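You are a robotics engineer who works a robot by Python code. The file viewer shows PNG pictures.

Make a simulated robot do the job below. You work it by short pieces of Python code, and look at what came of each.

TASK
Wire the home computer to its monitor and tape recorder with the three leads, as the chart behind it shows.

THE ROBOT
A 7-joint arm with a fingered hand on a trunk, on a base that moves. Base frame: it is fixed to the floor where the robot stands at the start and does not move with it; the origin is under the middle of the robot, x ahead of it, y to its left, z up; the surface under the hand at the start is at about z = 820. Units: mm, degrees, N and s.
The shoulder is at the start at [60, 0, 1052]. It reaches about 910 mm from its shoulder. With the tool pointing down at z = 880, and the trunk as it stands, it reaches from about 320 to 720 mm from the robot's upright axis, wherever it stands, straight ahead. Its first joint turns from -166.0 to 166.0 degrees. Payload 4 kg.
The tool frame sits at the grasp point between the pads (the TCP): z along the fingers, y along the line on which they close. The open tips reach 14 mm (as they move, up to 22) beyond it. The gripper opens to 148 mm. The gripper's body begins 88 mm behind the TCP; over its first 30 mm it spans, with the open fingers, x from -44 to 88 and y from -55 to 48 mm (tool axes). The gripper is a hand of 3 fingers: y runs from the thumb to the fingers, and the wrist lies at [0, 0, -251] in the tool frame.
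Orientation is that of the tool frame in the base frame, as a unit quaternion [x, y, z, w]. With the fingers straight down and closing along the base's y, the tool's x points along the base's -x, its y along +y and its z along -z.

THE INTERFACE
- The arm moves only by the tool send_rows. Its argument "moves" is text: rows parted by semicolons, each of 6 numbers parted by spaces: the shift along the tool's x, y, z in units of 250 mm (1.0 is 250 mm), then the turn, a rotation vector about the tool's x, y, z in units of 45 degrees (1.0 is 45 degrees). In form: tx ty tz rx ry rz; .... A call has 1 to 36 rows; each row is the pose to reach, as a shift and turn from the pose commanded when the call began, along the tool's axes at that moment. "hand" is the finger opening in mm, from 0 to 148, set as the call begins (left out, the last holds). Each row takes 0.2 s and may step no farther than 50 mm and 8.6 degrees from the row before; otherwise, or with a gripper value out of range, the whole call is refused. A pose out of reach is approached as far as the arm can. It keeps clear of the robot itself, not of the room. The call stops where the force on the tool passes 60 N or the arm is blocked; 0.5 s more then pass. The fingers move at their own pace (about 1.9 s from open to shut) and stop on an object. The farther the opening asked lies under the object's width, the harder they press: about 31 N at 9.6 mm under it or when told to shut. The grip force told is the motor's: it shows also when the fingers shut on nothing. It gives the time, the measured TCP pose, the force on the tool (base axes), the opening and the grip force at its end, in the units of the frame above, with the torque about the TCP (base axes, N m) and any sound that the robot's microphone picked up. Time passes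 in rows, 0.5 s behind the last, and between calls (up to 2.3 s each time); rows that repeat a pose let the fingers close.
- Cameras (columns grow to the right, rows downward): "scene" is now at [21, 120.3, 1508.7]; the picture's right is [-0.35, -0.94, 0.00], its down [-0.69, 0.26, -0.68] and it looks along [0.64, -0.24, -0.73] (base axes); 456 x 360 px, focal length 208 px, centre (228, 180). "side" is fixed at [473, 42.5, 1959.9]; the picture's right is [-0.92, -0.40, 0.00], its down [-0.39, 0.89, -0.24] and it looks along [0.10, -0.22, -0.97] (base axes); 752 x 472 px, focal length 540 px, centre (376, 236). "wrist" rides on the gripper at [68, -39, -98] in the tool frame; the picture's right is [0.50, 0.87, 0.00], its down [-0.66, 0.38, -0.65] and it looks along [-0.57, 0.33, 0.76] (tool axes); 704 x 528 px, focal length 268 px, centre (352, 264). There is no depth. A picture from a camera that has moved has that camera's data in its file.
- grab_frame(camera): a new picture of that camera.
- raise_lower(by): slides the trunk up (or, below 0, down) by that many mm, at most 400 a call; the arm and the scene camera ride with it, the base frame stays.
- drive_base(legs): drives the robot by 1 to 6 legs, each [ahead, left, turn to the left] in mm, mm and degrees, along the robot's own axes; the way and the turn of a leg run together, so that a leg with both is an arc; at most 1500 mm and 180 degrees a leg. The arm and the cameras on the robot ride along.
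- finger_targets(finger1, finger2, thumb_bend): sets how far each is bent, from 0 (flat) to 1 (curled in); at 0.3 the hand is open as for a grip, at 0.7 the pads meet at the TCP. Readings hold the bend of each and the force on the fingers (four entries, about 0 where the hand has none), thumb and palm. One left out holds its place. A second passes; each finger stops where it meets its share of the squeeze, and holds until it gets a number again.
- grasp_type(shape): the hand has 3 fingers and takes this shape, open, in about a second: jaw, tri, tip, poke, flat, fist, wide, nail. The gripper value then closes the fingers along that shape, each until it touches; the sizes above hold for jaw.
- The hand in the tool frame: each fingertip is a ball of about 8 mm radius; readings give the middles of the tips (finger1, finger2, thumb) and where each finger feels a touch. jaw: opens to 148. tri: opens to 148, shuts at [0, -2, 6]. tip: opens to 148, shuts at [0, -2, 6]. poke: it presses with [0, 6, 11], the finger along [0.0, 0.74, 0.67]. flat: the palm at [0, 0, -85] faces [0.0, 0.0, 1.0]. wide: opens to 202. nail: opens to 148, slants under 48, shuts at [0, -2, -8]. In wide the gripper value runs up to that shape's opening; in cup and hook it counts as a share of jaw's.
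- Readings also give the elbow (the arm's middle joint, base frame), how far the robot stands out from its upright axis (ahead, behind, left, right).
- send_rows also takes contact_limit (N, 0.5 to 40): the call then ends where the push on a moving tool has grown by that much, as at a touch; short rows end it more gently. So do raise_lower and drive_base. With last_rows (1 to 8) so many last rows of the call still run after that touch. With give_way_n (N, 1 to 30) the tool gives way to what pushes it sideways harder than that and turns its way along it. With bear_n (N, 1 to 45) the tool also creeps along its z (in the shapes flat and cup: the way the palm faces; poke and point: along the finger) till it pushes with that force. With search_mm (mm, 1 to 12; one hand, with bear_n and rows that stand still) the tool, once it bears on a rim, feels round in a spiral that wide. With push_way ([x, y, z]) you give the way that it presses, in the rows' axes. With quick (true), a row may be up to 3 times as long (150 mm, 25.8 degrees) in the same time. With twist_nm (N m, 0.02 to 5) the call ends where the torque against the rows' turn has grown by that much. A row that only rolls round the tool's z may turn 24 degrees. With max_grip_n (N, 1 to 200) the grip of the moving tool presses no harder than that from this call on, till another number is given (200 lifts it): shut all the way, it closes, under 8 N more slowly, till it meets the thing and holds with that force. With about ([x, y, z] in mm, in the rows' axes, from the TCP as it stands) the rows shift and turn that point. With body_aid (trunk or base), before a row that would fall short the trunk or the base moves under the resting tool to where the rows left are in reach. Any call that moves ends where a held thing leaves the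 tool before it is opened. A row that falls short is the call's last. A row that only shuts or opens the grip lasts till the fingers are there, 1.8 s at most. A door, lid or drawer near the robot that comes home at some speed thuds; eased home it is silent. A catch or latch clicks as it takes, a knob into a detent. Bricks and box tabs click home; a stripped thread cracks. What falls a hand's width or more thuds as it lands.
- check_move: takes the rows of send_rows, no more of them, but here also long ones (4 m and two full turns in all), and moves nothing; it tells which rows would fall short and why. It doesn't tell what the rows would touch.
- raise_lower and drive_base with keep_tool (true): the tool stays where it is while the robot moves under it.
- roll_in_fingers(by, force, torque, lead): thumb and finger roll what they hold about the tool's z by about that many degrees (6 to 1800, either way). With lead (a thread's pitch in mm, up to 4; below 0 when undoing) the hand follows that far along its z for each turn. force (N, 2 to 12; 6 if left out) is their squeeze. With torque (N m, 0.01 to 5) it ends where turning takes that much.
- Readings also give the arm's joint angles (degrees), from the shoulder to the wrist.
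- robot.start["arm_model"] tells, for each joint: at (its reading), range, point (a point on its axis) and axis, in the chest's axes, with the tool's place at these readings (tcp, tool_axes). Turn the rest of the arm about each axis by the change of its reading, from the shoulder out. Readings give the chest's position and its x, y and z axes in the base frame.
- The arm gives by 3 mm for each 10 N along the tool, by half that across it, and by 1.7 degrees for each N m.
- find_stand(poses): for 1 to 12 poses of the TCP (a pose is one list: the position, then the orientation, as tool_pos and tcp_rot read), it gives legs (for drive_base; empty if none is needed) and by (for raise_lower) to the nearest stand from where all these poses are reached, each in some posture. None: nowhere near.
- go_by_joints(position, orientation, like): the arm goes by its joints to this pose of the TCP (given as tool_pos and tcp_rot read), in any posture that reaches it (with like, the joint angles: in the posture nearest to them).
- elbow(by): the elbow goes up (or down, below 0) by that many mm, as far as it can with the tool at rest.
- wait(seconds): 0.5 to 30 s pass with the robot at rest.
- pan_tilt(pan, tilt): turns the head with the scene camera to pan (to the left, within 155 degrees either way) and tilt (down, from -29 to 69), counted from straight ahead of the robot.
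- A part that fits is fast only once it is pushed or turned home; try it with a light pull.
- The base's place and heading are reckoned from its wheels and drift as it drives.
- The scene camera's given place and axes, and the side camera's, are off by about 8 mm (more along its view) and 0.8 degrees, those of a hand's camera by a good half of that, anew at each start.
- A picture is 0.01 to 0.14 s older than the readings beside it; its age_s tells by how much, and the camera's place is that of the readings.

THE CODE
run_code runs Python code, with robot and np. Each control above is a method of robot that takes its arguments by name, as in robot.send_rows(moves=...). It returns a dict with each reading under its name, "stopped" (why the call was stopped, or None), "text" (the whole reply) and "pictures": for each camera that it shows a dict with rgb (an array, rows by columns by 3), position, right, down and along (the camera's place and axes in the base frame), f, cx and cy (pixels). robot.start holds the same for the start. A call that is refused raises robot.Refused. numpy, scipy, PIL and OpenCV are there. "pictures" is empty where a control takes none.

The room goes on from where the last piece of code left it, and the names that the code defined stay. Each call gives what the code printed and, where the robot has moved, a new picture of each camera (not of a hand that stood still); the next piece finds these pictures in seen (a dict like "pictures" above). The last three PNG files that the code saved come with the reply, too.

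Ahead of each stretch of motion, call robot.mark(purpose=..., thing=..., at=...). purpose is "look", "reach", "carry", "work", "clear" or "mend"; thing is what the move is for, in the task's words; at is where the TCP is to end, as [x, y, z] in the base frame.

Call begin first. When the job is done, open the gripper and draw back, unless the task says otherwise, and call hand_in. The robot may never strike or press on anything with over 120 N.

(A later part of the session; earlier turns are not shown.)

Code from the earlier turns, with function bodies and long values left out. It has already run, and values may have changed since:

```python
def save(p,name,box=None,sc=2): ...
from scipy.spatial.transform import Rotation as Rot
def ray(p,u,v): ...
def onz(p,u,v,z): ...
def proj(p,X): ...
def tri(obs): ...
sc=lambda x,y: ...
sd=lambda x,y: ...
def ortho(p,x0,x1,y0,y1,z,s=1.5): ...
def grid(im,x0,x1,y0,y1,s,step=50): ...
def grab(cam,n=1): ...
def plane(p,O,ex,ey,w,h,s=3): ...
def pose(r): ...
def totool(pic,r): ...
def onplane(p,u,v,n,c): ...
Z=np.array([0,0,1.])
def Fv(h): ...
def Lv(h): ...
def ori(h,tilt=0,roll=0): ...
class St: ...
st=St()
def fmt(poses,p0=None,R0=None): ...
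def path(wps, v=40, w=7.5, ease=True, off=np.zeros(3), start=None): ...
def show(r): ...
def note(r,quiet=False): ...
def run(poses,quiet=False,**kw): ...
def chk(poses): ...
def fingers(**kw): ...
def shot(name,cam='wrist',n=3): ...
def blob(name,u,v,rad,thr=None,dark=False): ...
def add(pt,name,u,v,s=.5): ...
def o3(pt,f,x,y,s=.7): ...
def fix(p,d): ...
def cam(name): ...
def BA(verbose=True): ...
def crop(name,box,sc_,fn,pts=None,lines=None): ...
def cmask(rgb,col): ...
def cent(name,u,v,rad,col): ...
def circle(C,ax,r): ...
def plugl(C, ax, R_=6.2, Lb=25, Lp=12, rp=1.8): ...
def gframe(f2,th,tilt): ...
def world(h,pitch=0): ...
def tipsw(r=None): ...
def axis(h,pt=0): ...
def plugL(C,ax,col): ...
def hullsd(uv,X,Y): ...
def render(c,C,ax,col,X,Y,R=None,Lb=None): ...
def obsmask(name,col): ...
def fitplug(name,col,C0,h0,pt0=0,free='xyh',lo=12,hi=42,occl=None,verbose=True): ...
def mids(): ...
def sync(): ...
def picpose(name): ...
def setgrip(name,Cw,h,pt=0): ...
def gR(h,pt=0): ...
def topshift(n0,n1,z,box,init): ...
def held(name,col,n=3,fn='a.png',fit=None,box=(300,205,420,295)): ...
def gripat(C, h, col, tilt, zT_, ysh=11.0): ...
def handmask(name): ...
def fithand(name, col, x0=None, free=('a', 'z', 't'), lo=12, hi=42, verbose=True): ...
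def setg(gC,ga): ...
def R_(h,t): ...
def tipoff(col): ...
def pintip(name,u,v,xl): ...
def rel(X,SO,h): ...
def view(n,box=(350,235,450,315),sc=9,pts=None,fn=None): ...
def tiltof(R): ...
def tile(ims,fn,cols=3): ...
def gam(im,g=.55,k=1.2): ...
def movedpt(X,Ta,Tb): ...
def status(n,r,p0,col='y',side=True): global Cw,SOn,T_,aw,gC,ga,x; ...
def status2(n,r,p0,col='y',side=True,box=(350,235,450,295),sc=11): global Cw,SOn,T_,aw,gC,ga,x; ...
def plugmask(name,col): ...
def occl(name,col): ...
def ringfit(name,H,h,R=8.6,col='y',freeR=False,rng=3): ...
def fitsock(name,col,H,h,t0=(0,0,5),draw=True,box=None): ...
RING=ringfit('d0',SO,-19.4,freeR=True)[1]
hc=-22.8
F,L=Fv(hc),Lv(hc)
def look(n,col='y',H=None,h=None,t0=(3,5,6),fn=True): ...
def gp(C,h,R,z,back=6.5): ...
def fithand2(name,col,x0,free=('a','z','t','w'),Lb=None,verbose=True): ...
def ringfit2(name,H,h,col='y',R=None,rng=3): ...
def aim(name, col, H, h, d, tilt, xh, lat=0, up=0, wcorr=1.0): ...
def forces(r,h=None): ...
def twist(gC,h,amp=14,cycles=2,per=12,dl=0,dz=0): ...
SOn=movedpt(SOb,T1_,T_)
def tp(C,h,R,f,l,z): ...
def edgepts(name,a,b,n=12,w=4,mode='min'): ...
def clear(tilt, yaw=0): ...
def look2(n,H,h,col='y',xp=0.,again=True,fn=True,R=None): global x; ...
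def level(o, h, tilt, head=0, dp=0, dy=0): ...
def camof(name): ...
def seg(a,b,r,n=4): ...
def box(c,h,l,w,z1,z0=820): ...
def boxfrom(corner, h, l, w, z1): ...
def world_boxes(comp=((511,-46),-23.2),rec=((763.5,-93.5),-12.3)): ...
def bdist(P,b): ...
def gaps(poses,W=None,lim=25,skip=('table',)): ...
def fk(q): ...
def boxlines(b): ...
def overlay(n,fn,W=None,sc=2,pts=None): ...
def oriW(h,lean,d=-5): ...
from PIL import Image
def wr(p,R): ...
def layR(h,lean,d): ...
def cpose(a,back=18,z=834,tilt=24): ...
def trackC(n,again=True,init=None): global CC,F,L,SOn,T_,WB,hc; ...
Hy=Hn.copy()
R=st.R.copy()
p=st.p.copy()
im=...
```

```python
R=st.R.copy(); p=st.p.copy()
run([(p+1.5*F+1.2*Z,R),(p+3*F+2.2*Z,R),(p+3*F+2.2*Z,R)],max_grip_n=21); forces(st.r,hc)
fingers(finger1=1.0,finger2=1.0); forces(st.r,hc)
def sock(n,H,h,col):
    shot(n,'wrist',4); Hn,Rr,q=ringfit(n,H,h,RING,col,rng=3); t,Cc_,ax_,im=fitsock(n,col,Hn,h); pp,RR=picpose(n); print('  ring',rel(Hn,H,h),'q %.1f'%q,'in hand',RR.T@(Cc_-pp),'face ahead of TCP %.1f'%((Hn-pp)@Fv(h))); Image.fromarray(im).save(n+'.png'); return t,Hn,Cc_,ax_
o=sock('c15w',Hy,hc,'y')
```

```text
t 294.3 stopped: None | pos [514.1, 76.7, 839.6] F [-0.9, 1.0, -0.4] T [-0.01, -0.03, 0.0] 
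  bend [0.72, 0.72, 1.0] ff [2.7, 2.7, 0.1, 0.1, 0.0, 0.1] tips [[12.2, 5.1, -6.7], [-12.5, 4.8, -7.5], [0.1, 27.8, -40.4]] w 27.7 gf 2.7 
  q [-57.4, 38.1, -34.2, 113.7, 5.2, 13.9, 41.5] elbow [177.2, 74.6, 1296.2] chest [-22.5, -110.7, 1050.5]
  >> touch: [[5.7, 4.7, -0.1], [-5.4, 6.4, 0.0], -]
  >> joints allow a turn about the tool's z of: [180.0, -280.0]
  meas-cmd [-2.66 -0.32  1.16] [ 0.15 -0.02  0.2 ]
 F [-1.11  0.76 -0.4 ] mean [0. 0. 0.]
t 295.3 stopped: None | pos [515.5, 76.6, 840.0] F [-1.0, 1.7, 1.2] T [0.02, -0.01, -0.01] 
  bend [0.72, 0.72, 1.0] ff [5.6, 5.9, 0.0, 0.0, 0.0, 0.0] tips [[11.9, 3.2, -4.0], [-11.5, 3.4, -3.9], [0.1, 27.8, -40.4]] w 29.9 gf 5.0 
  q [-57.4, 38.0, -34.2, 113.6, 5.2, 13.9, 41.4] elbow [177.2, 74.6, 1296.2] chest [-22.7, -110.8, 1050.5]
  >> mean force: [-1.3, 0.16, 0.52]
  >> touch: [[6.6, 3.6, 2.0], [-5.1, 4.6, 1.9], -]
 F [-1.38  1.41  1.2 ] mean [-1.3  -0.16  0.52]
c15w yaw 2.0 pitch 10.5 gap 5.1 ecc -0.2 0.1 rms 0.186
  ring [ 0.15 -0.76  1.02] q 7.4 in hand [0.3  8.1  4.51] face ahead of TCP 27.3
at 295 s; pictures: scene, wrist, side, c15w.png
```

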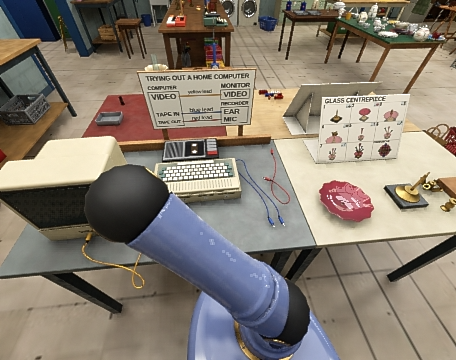

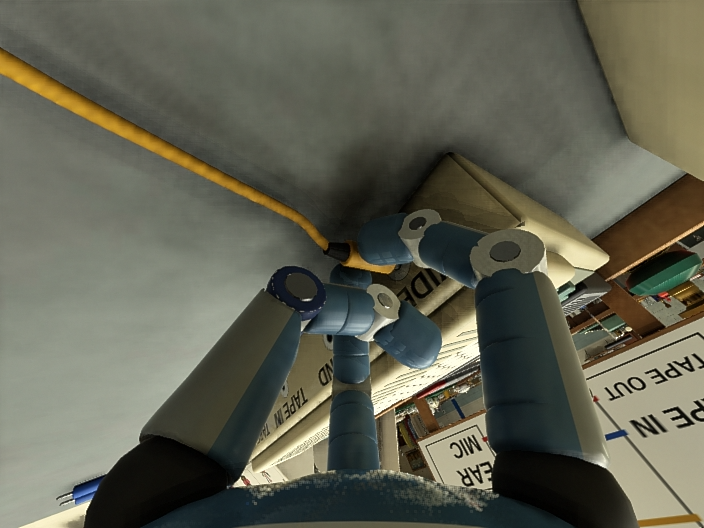

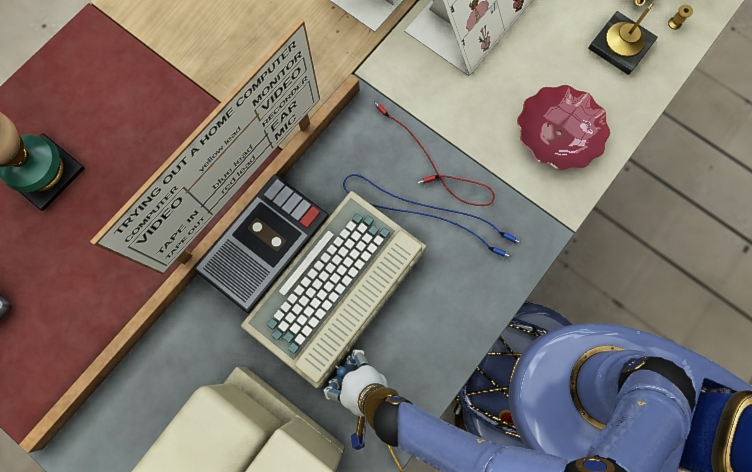

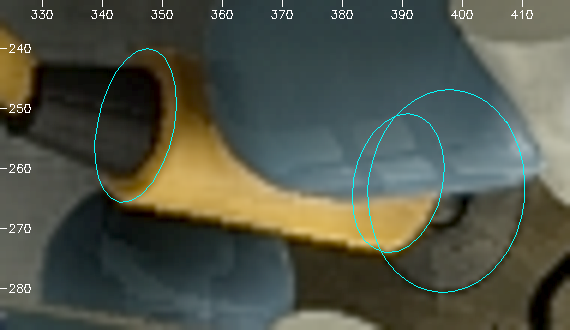

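```python
R=st.R.copy(); p=st.p.copy()
run([(p+.5*F+2.5*Z,R),(p+1.5*F+5.5*Z,R),(p+1.5*F+5.5*Z,R),(p+1.5*F+5.5*Z,R)],max_grip_n=30); forces(st.r,hc)
fingers(finger1=1.0,finger2=1.0); forces(st.r,hc)
o=sock('c16w',Hy,hc,'y')
```

```text
t 296.2 stopped: None | pos [515.6, 76.6, 844.6] F [-2.5, -0.1, -0.9] T [0.02, 0.03, -0.02] 
  bend [0.72, 0.72, 1.0] ff [5.5, 5.3, 0.0, 0.0, 0.1, 0.0] tips [[12.6, 2.1, -4.2], [-11.2, 2.7, -3.9], [0.8, 27.0, -37.8]] w 29.4 gf 5.4 
  q [-57.4, 37.4, -34.4, 113.3, 5.0, 14.7, 41.2] elbow [178.7, 70.9, 1298.2] chest [-22.6, -110.7, 1050.5]
  >> mean force: [-2.34, 0.67, -0.58]
  >> touch: [[6.5, 2.4, 1.6], [-4.7, 3.7, 1.7], -]
  >> joints allow a turn about the tool's z of: [180.0, -270.0]
  meas-cmd [-2.61 -0.06  0.66] [0.19 0.15 0.13]
 F [-2.4 -0.7 -0.9] mean [-2.43  0.09 -0.58]
t 297.1 stopped: None | pos [516.7, 75.0, 845.4] F [0.7, -0.5, 0.2] T [-0.02, 0.02, -0.01] 
  bend [0.72, 0.72, 1.0] ff [9.8, 9.7, 0.0, 0.0, 0.0, 0.0] tips [[10.9, -0.1, -2.9], [-11.5, 1.0, -2.8], [-0.4, 27.8, -38.6]] w 31.7 gf 9.7 
  q [-57.4, 37.5, -34.5, 113.3, 5.0, 14.7, 41.2] elbow [178.7, 70.9, 1298.2] chest [-22.4, -110.8, 1050.5]
  >> mean force: [-0.9, -0.16, 0.23]
  >> touch: [[5.6, 1.5, 3.8], [-4.8, 2.3, 3.4], -]
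 F [ 0.8  -0.32  0.2 ] mean [-0.84 -0.37  0.23]
c16w yaw 3.3 pitch 5.4 gap 4.3 ecc -0.3 0.1 rms 0.195
  ring [ 0.19 -1.34  1.53] q 4.8 in hand [0.61 4.4  5.96] face ahead of TCP 24.1
at 297 s; pictures: scene, wrist, side, c16w.png
```

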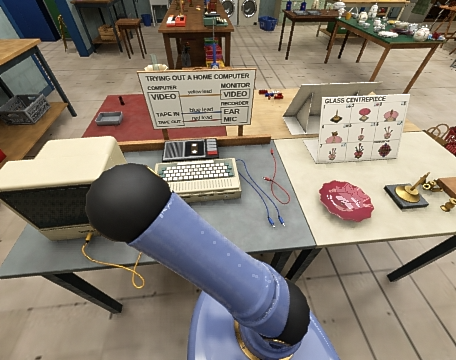

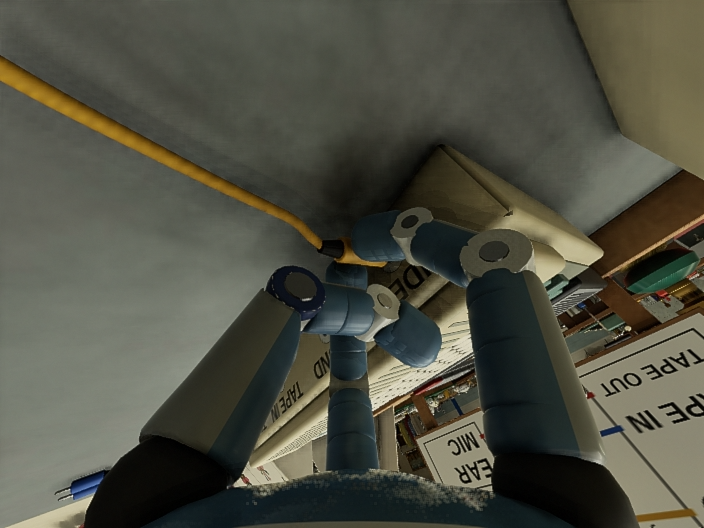

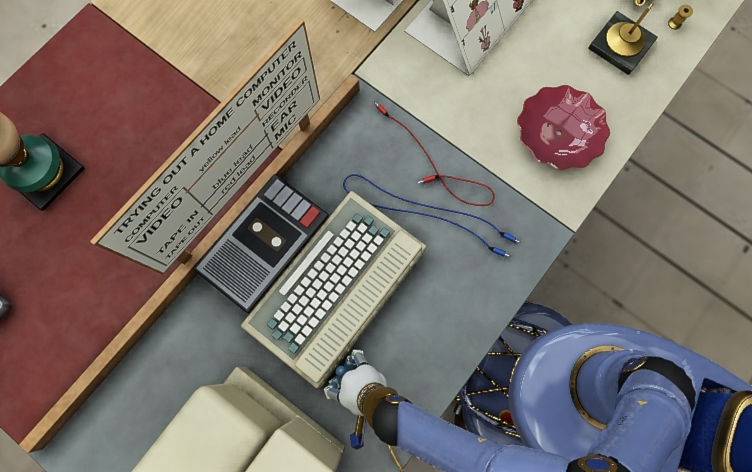

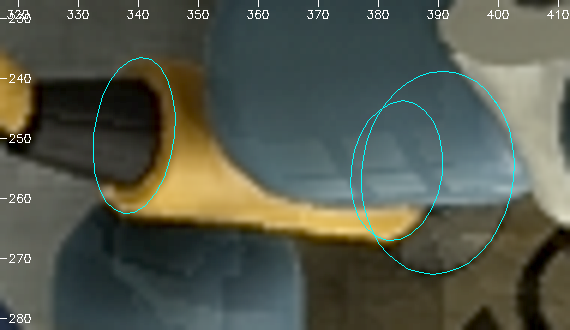

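```python
gPin=np.array([0.4,1.9,3.6]); Pc=st.p+st.R@gPin; R0=st.R.copy()
def tl(R,d): return Rot.from_rotvec(-Lv(hc)*np.radians(d)).as_matrix()@R
def at(P,R,g=None): return (P-R@(gPin if g is None else g),R)
Q=[at(Pc+1.5*Z+.3*L+1*F,tl(R0,.7)),at(Pc+2.6*Z+.5*L+2*F,tl(R0,1.4)),at(Pc+2.6*Z+.5*L+3.5*F,tl(R0,2))]; Q+=[Q[-1]]*3
print(tiltof(Q[-1][1]))
run(Q); forces(st.r,hc)
o=sock('c17w',Hy,hc,'y')
```

```text
(np.float64(28.999922435097528), np.float64(-13.35081876790715), np.float64(-0.017449527142784284))
t 298.4 stopped: None | pos [518.5, 76.8, 847.0] F [-2.8, -0.3, -0.7] T [0.01, 0.03, 0.0] 
  bend [0.72, 0.72, 1.0] ff [11.2, 10.5, 0.0, 0.0, 0.0, 0.0] tips [[11.0, -1.4, -3.3], [-10.9, -1.0, -2.9], [-0.4, 27.8, -38.6]] w 32.3 gf 11.1 
  q [-59.6, 38.1, -36.5, 113.6, 4.6, 13.7, 42.4] elbow [172.7, 79.3, 1298.5] chest [-22.7, -110.7, 1050.5]
  >> mean force: [-3.11, 0.76, -1.17]
  >> touch: [[5.5, -0.9, 2.6], [-6.2, -0.5, 3.0], -]
  >> joints allow a turn about the tool's z of: [180.0, -280.0]
  meas-cmd [-3.15  0.47  0.58] [-0.04  0.47  0.16]
 F [-2.65 -0.96 -0.7 ] mean [-3.2  -0.01 -1.17]
c17w yaw 2.0 pitch 1.6 gap 3.6 ecc -0.6 0.1 rms 0.199
  ring [-0.16 -1.78  1.47] q 4.7 in hand [-0.3   3.01  6.41] face ahead of TCP 22.6
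at 298 s; pictures: scene, wrist, side, c17w.png
```

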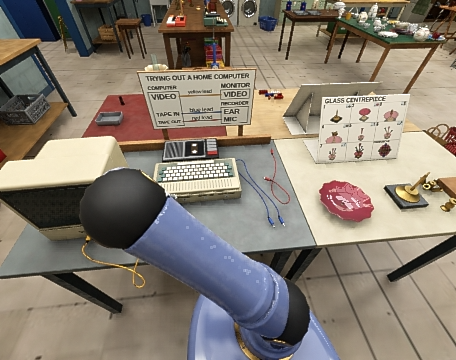

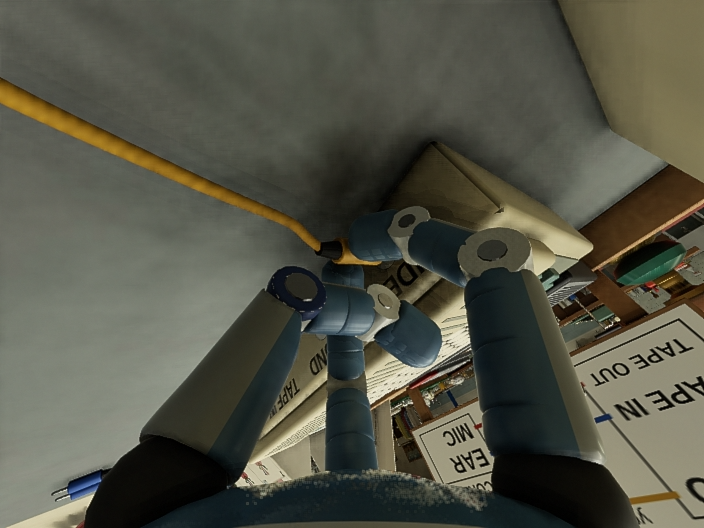

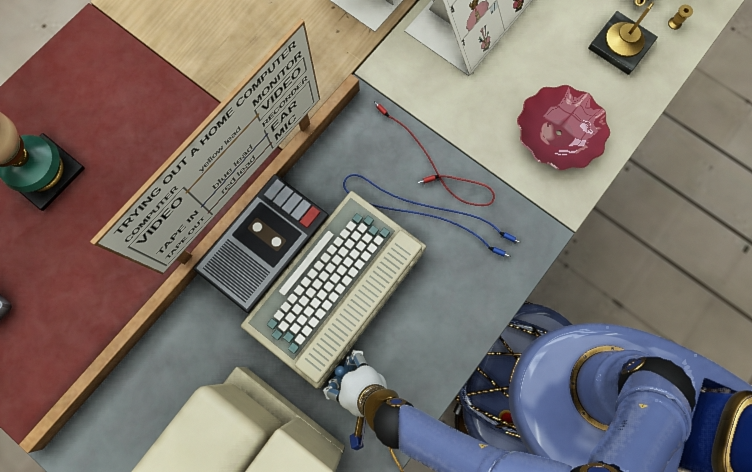

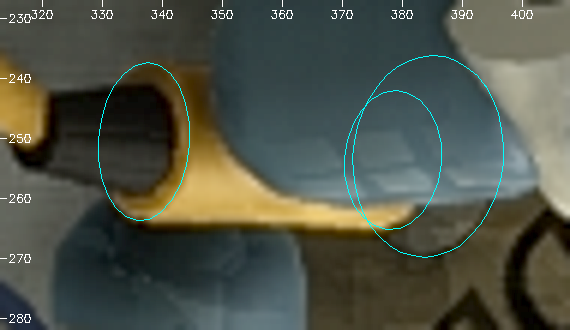

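```python
def push(d,dt=0,up=0,lat=0,h=None,n=3,hold=3,**kw):
    h=hc if h is None else h
    tc=st.r['touch']; g=np.mean([np.array(t_,float) for t_ in tc[:2]],0) if all(t_ is not None and len(t_)==3 for t_ in tc[:2]) and max(abs(tc[0][0]),abs(tc[1][0]))<10 else gPin
    Pc=st.p+st.R@g; R0=st.R.copy(); Q=[]
    for i in range(1,n+1):
        a=i/n; R=Rot.from_rotvec(-Lv(h)*np.radians(dt*a)).as_matrix()@R0; Q.append((Pc+a*(d*Fv(h)+up*Z+lat*Lv(h))-R@g,R))
    r=run(Q+[Q[-1]]*hold,**kw); forces(r,h); return r
print(st.r['touch'])
push(5,2)
o=sock('c18w',Hy,hc,'y')
```

```text
[[5.5, -0.9, 2.6], [-6.2, -0.5, 3.0], None]
t 299.7 stopped: None | pos [522.0, 75.8, 847.8] F [-6.7, 2.5, -1.6] T [0.01, 0.04, -0.02] 
  bend [0.73, 0.73, 1.0] ff [11.9, 11.2, 0.0, 0.0, 0.0, 0.0] tips [[10.6, -2.9, -4.2], [-10.8, -2.9, -3.9], [-0.4, 27.8, -38.6]] w 33.3 gf 11.1 
  q [-61.4, 39.1, -38.4, 114.4, 4.5, 11.3, 43.5] elbow [169.0, 83.9, 1294.5] chest [-23.0, -110.5, 1050.5]
  >> mean force: [-6.67, 1.68, -1.29]
  >> touch: [[6.5, -3.0, 2.1], [-5.7, -3.0, 2.3], -]
  >> joints allow a turn about the tool's z of: [190.0, -280.0]
  meas-cmd [-4.41  0.64  1.41] [0.1  0.38 0.23]
 F [-7.1   0.82 -1.6 ] mean [-6.88  0.03 -1.29]
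c18w yaw 1.9 pitch 2.0 gap 3.2 ecc -0.6 0.3 rms 0.218
  ring [ 0.33 -0.34  0.85] q 4.2 in hand [-0.24  0.31  5.32] face ahead of TCP 19.4
at 300 s; pictures: scene, wrist, side, c18w.png
```

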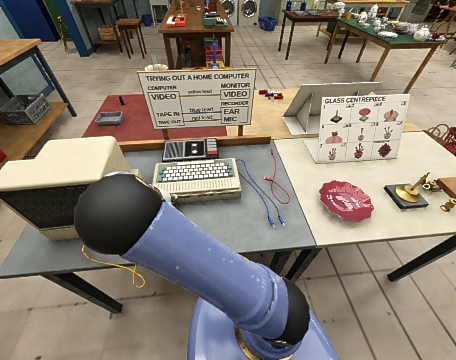

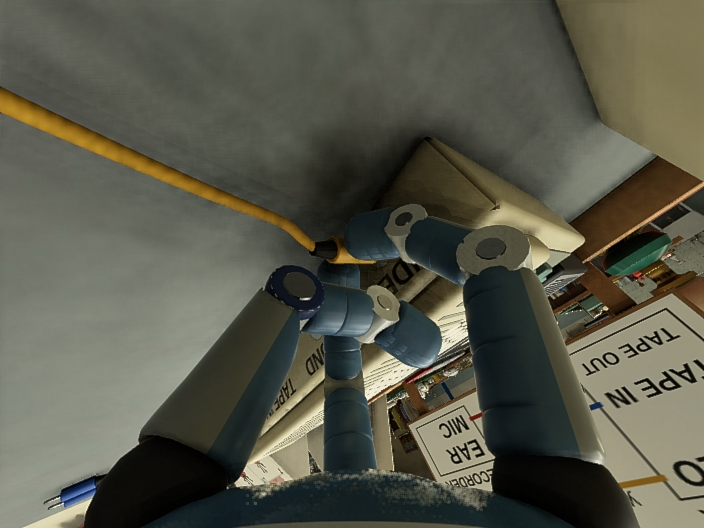

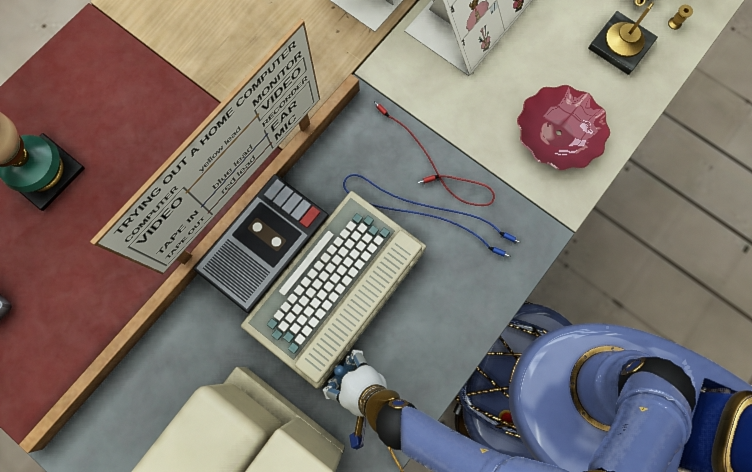

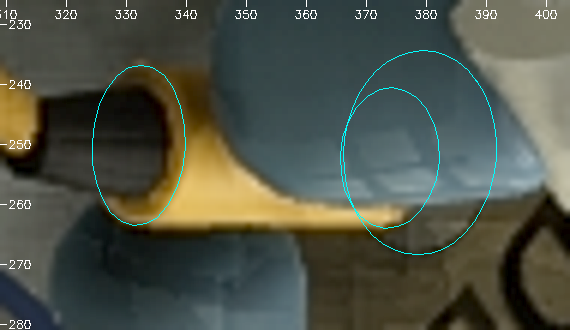

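```python
push(5,2,up=-.5)
o=sock('c19w',Hy,hc,'y')
```

```text
t 301.0 stopped: None | pos [526.8, 75.1, 848.0] F [-7.2, 1.7, -1.3] T [0.03, -0.01, -0.01] 
  bend [0.73, 0.73, 1.0] ff [12.2, 11.8, 0.0, 0.1, 0.0, 0.0] tips [[10.6, -2.9, -4.2], [-10.6, -4.6, -3.7], [-0.4, 27.8, -38.6]] w 33.3 gf 12.1 
  q [-63.1, 40.4, -40.2, 114.9, 4.5, 9.2, 44.4] elbow [164.6, 92.5, 1291.7] chest [-22.9, -110.5, 1050.5]
  >> mean force: [-7.07, 2.03, -1.69]
  >> touch: [[6.1, -2.7, 0.6], [-5.9, -4.1, 1.5], -]
  >> joints allow a turn about the tool's z of: [190.0, -280.0]
  meas-cmd [-4.35  1.11  2.06] [0.14 0.31 0.33]
 F [-7.4  -0.07 -1.3 ] mean [-7.35  0.28 -1.69]
c19w yaw 2.1 pitch 1.9 gap 2.2 ecc -0.1 0.6 rms 0.189
  ring [ 0.49 -1.13  1.98] q 4.4 in hand [ 0.65 -3.3   1.78] face ahead of TCP 13.6
at 301 s; pictures: scene, wrist, side, c19w.png
```

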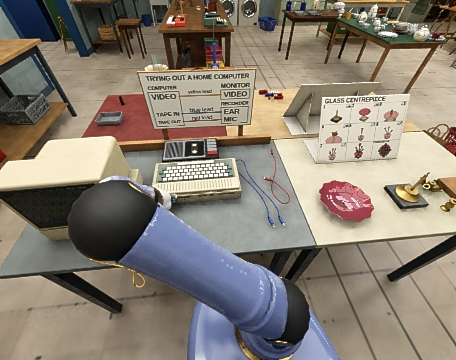

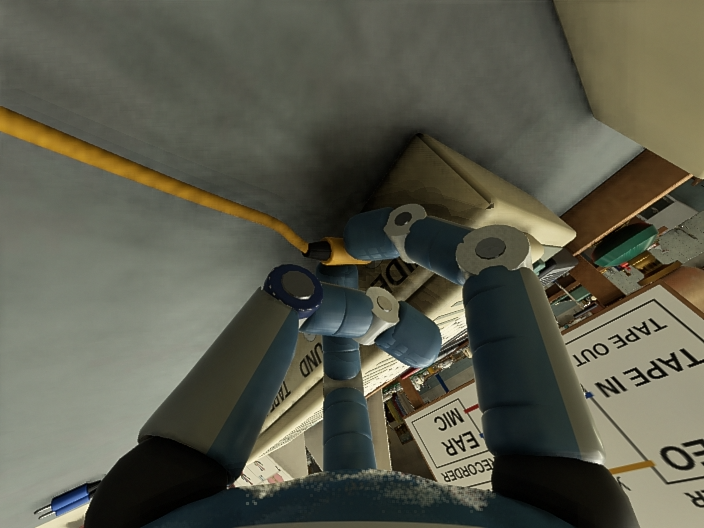

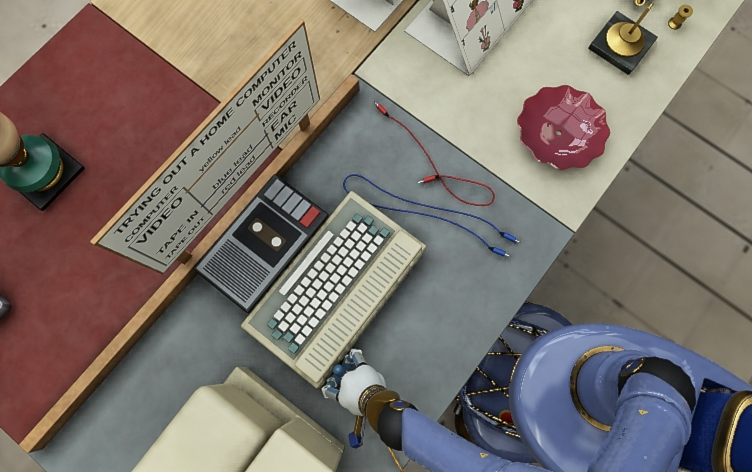

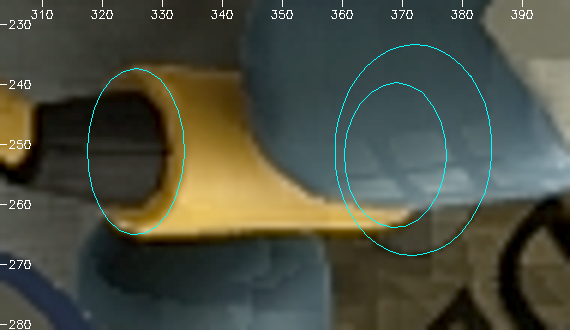

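```python
R=st.R.copy(); p=st.p.copy()
run([(p-4*F-.5*Z,R),(p-8*F-2*Z,R),(p-8*F-2*Z,R)]); forces(st.r,hc)
p=st.p.copy()
run([(p-1.5*F-2.5*Z,R),(p-3*F-5*Z,R),(p-3*F-5*Z,R),(p-3*F-5*Z,R)],max_grip_n=3); forces(st.r,hc)
o=sock('c20w',Hy,hc,'y')
```

```text
t 301.7 stopped: None | pos [522.9, 74.3, 845.0] F [0.8, 0.7, -0.9] T [0.02, 0.02, 0.01] 
  bend [0.72, 0.72, 1.0] ff [12.0, 11.2, 0.0, 0.0, 0.0, 0.0] tips [[10.9, 0.2, -3.1], [-11.3, -1.6, -3.2], [-0.4, 27.8, -38.6]] w 31.8 gf 11.7 
  q [-64.3, 40.4, -40.8, 115.8, 4.7, 8.5, 45.0] elbow [164.1, 98.2, 1292.0] chest [-22.2, -110.7, 1050.5]
  >> touch: [[5.8, 0.0, 1.8], [-5.6, 0.7, 2.9], -]
  >> joints allow a turn about the tool's z of: [190.0, -290.0]
  meas-cmd [-0.48 -1.6   1.06] [0.21 0.05 0.28]
 F [ 0.61  0.87 -0.9 ] mean [0. 0. 0.]
t 302.6 stopped: None | pos [519.4, 75.6, 841.8] F [2.6, -0.3, 3.8] T [-0.02, -0.02, -0.01] 
  bend [0.72, 0.72, 1.0] ff [5.0, 5.0, 0.1, 0.0, 0.0, 0.1] tips [[10.8, 1.7, -3.4], [-10.0, 2.6, -2.2], [-0.4, 26.7, -39.0]] w 30.1 gf 4.6 
  q [-64.8, 40.8, -40.9, 116.3, 4.9, 7.8, 45.4] elbow [162.9, 95.6, 1288.1] chest [-22.5, -110.9, 1050.6]
  >> mean force: [3.06, -0.62, 3.94]
  >> touch: [[5.6, 0.7, -0.4], [-5.9, 1.2, -0.4], -]
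  >> joints allow a turn about the tool's z of: [190.0, -290.0]
  meas-cmd [-1.07 -1.02  2.86] [0.05 0.07 0.23]
 F [2.6  0.33 3.8 ] mean [3.12 0.13 3.94]
c20w yaw 0.7 pitch 9.7 gap 3.9 ecc -0.1 0.1 rms 0.172
  ring [0.42 0.01 0.78] q 6.0 in hand [0.21 3.91 4.59] face ahead of TCP 22.6
at 303 s; pictures: scene, wrist, side, c20w.png
```

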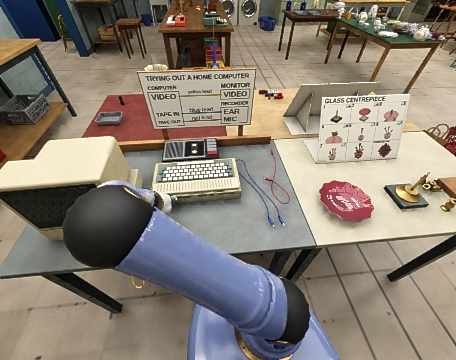

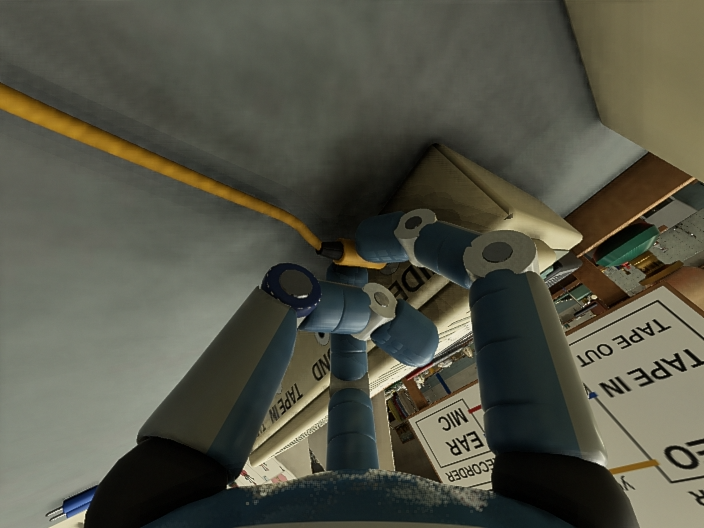

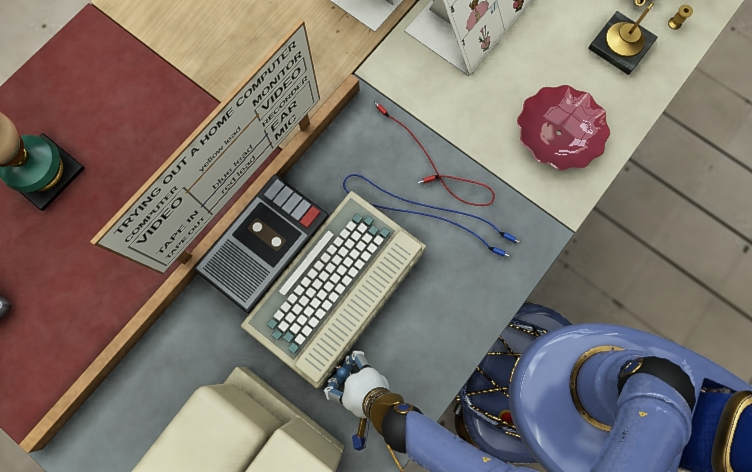

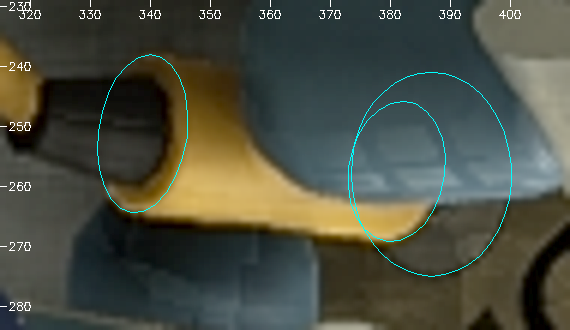

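```python
R=st.R.copy(); p=st.p.copy()
run([(p+3*Z+.5*F,R),(p+6*Z+1*F,R),(p+6*Z+1*F,R),(p+6*Z-2*F,R),(p+6*Z-5*F,R),(p+6*Z-8*F,R),(p+6*Z-11*F,R),(p+6*Z-13*F,R)]+[(p+6*Z-13*F,R)]*2,max_grip_n=1); forces(st.r,hc)
o=sock('c21w',Hy,hc,'y')
```

```text
t 305.0 stopped: None | pos [504.4, 79.5, 846.7] F [0.3, 0.0, 1.6] T [0.0, -0.01, 0.0] 
  bend [0.72, 0.72, 0.99] ff [1.1, 0.4, 0.1, 0.1, 0.0, 0.0] tips [[10.0, 2.7, -2.7], [-9.4, 0.8, -2.6], [0.3, 26.9, -41.3]] w 30.6 gf 0.5 
  q [-67.9, 39.8, -42.7, 118.3, 5.1, 8.0, 46.2] elbow [148.1, 99.2, 1290.9] chest [-22.6, -110.8, 1050.5]
  >> mean force: [0.09, -0.26, 1.73]
  >> touch: [[4.4, 4.0, 4.6], [-4.5, 2.6, 5.7], -]
  >> joints allow a turn about the tool's z of: [190.0, -290.0]
  meas-cmd [-3.45 -0.24  1.76] [0.12 0.16 0.34]
 F [0.29 0.07 1.6 ] mean [ 0.15 -0.23  1.73]
c21w yaw -19.4 pitch -23.7 gap 46.2 ecc -0.0 0.0 rms 0.536
  ring [ 0.43  2.72 -1.8 ] q 0.9 in hand [ 22.67  -2.47 -23.3 ] face ahead of TCP 36.3
at 305 s; pictures: scene, wrist, side, c21w.png
```

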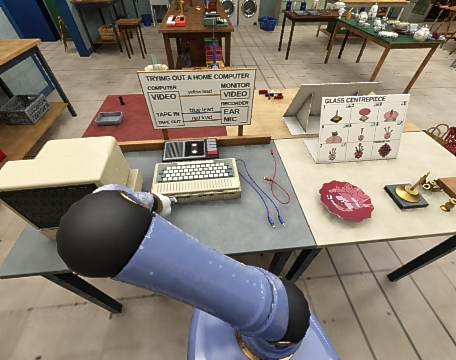

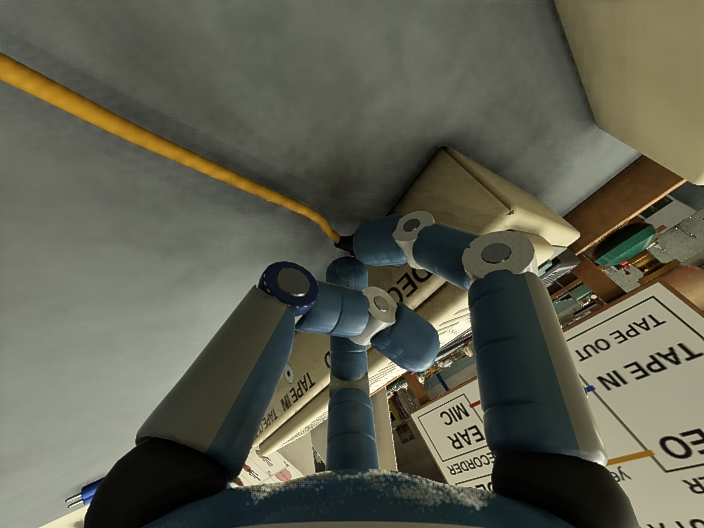

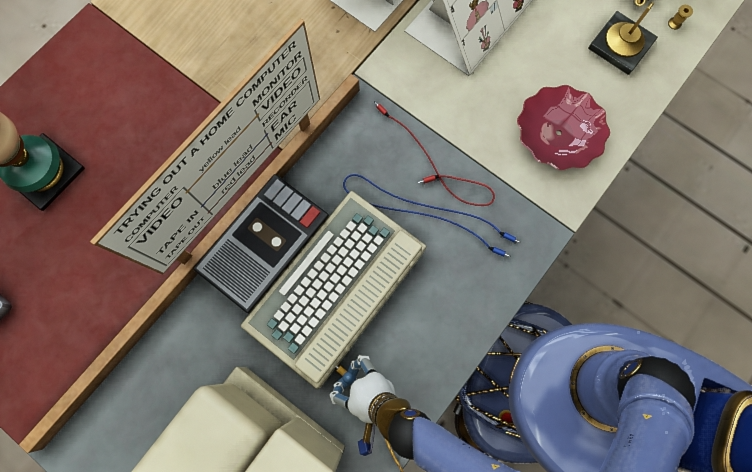

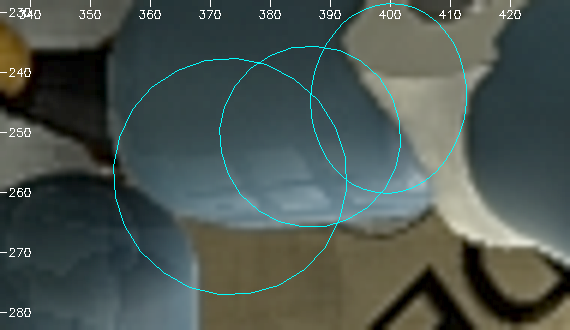

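```python
shot('c21s','side',4)
ims=[]
for n in ('c11w','c19w','c20w','c21w'):
    ims.append(gam(crop(n,(295,215,415,295),5,None),.6,1.15))
Image.fromarray(np.vstack([np.hstack(ims[:2]),np.hstack(ims[2:])])).save('a.png')
crop('c21s',(320,345,380,405),14,'b.png',pts=[SOn])
def onlat(n,u,v,H,h,lat=0):
    o,d=ray(cam(n),u,v); s=((H+lat*Lv(h)-o)@Lv(h))/(d@Lv(h)); return o+s*d
for n,uv in (('c11w',(333,266)),('c19w',(307,250)),('c20w',(320,248)),('c21w',(338.5,240))):
    print(n,rel(onlat(n,*uv,Hy,hc),Hy,hc))
pp,RR=picpose('c21w'); print([rel(pp+RR@np.array(t_),Hy,hc) for t_ in st.r['touch'][:2]],[rel(t_,Hy,hc) for t_ in tipsw(st.r)])
```

```text
c11w [-44.81  -0.     1.72]
c19w [-39.55   0.     3.2 ]
c20w [-39.56   0.    -5.59]
c21w [-40.71  -0.    -5.83]
[array([-30.1 ,   2.81,   2.2 ]), array([-30.57,  -6.1 ,   0.52])] [array([-36.7 ,   8.09,   7.98]), array([-37.96, -11.33,   6.86]), array([-37.14,  -1.63,  53.53])]
at 305 s; pictures: a.png, b.png
```

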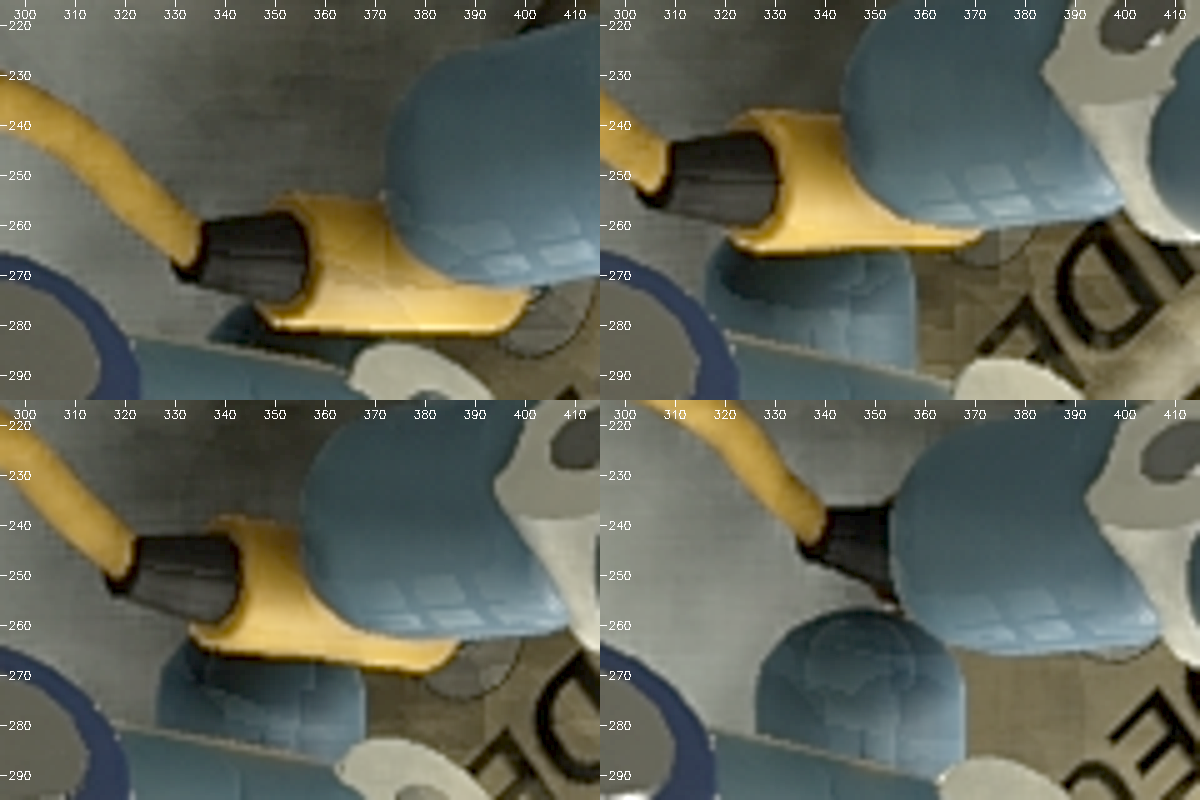

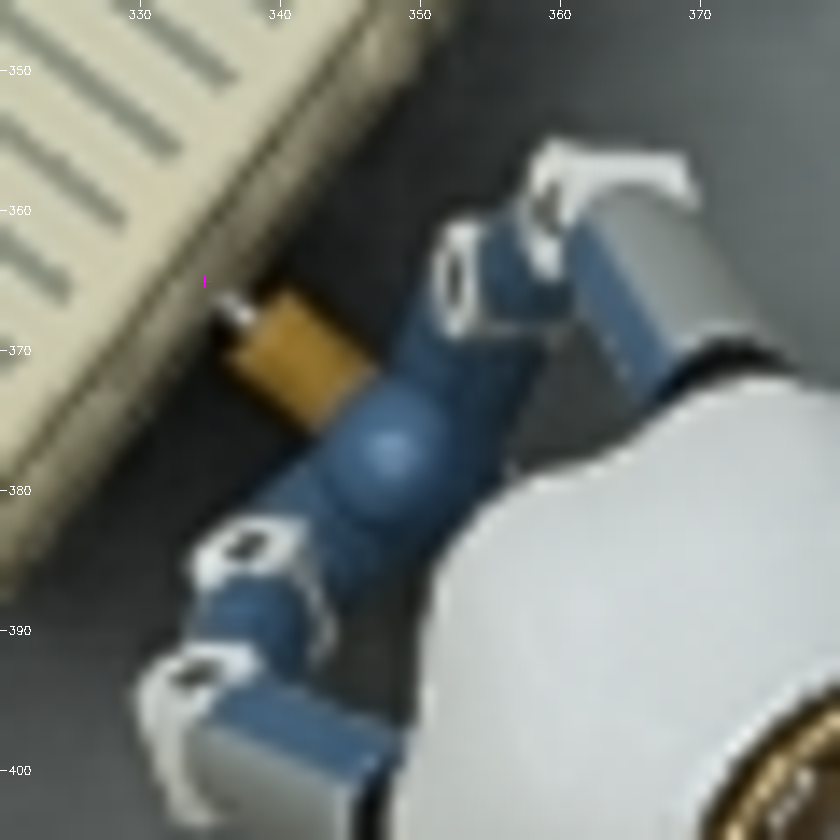

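```python
R=st.R.copy(); p=st.p.copy()
run([(p-2*F,R),(p-4*F,R),(p-4*F-1*Z,R)]+[(p-4*F-1*Z,R)]*3); forces(st.r,hc)
shot('c22w','wrist',4); shot('c22s','side',4)
Image.fromarray(gam(crop('c22w',(305,215,425,295),8,None),.6,1.15)).save('a.png')
crop('c22s',(320,345,380,405),12,'b.png',pts=[SOn])
pp,RR=picpose('c22w'); print([rel(pp+RR@np.array(t_),Hy,hc) for t_ in st.r['touch'][:2] if t_],[rel(t_,Hy,hc) for t_ in tipsw(st.r)])
```

```text
t 306.2 stopped: stopped in row 4: the held thing left the tool; the commanded pose is now the measured one | pos [503.9, 81.6, 846.7] F [0.2, -0.9, 0.1] T [-0.01, 0.03, 0.0] 
  bend [0.72, 0.72, 1.0] ff [0.1, 0.2, 0.1, 0.0, 0.0, 0.0] tips [[9.9, 1.7, -3.0], [-9.4, 0.8, -2.6], [0.2, 27.8, -41.7]] w 32.3 gf 0.1 
  q [-68.7, 39.8, -43.0, 118.8, 5.3, 7.9, 46.5] elbow [144.9, 99.2, 1290.9] chest [-22.5, -110.8, 1050.5]
  >> joints allow a turn about the tool's z of: [190.0, -290.0]
  >> stopped in row 4: the held thing left the tool; the commanded pose is now the measured one
  meas-cmd [0. 0. 0.] [0. 0. 0.]
 F [ 0.41 -0.83  0.1 ] mean [0. 0. 0.]
Traceback (most recent call last):
  File "code174", line 6, in <module>
    pp,RR=picpose('c22w'); print([rel(pp+RR@np.array(t_),Hy,hc) for t_ in st.r['touch'][:2] if t_],[rel(t_,Hy,hc) for t_ in tipsw(st.r)])
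                                                                          ~~~~^^^^^^^^^
KeyError: 'touch'
at 306 s; pictures: scene, wrist, side, a.png, b.png
```

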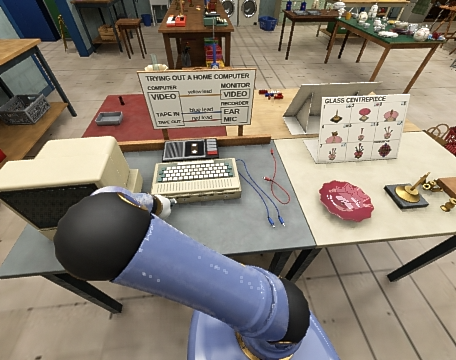

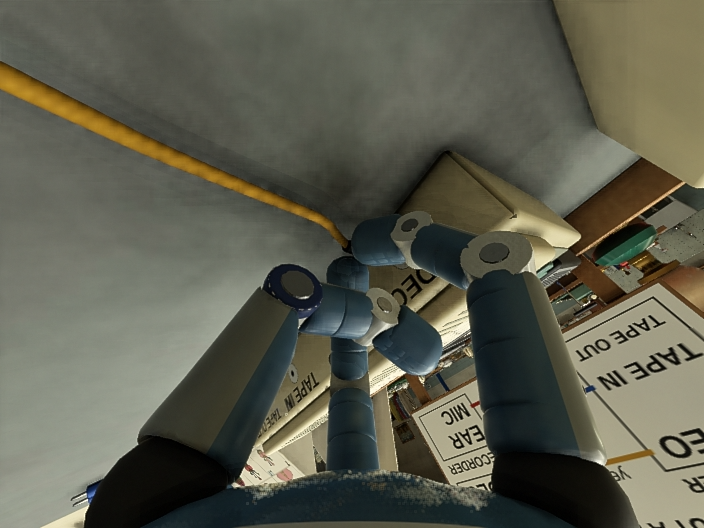

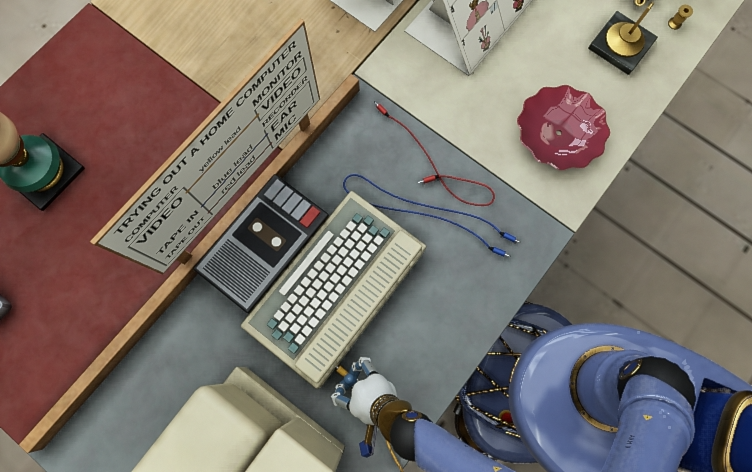

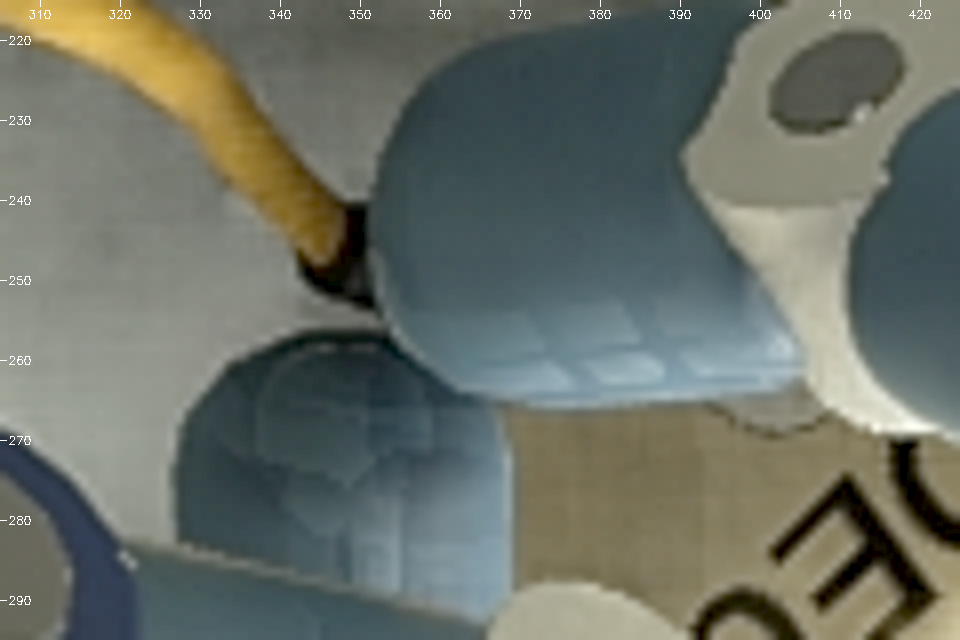

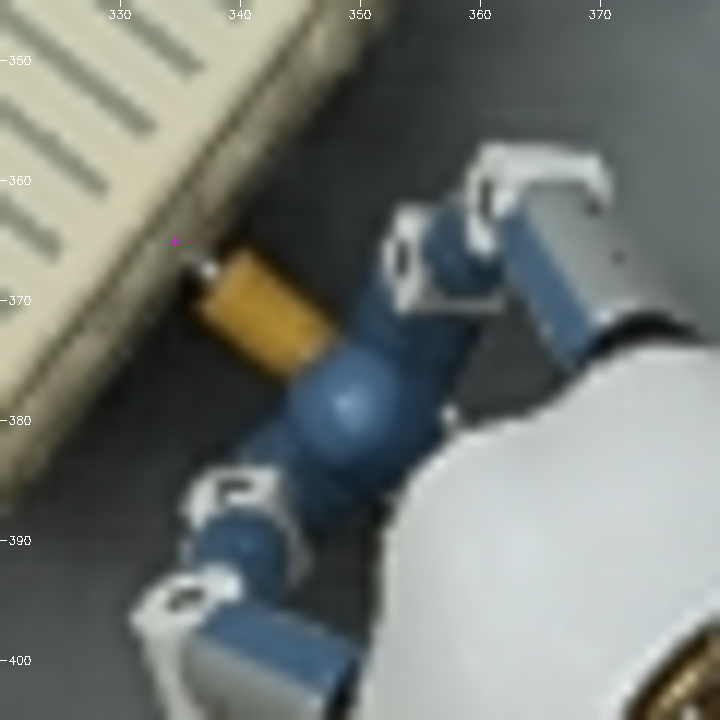

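```python
pp,RR=picpose('c22w')
for lat in (-1.5,0,1.5):
    B=onlat('c22w',346.5,246.5,Hy,hc,lat); print(lat,rel(B,Hy,hc),RR.T@(B-pp))
print('nails',[rel(pp+RR@np.array(t_),Hy,hc) for t_ in ([4.4,3.3,5.2],[-4.5,2.6,5.4])],[rel(t_,Hy,hc) for t_ in tipsw(st.r)])
print(proj(cam('c22w'),Hy+RING*Z),proj(cam('c22w'),Hy))
for n in ('c8s','c21s','c22s'):
    try: print(fitplug(n,'y',SOn-18*F-.3*Z,hc,0,free='xyh'))
    except Exception as e: print(e)
print(SOn)
ims=[crop(n,(325,355,360,390),12,None) for n in ('c8s','c21s','c22s')]; Image.fromarray(np.hstack(ims)).save('a.png')
```

```text
-1.5 [-39.45  -1.5   -4.59] [-0.39 -3.82  6.58]
0 [-41.41   0.    -3.1 ] [ 1.13 -4.63  4.28]
1.5 [-43.37   1.5   -1.61] [ 2.66 -5.45  1.97]
nails [array([-34.29,   3.36,   0.45]), array([-34.66,  -5.55,  -0.1 ])] [array([-38.69,   9.9 ,   7.69]), array([-38.95,  -9.41,   6.86]), array([-37.59,   0.19,  54.35])]
[410.65 263.49] [401.83 251.84]
c8s {'x': 519.43, 'y': 73.55, 'z': 842.0, 'h': -13.09, 'p': 0.0, 'R': 6.05, 'L': 26.5} rms 0.248
(array([519.43,  73.55, 842.  ]), np.float64(-13.08872794898946), 0)
c21s {'x': 525.56, 'y': 72.85, 'z': 842.0, 'h': -11.83, 'p': 0.0, 'R': 6.05, 'L': 26.5} rms 0.34
(array([525.56,  72.85, 842.  ]), np.float64(-11.825666783064912), 0)
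c22s {'x': 525.08, 'y': 73.04, 'z': 842.0, 'h': -12.04, 'p': 0.0, 'R': 6.05, 'L': 26.5} rms 0.265
(array([525.08,  73.04, 842.  ]), np.float64(-12.04075859840654), 0)
[542.63  68.46 842.3 ]
at 306 s; pictures: a.png
```

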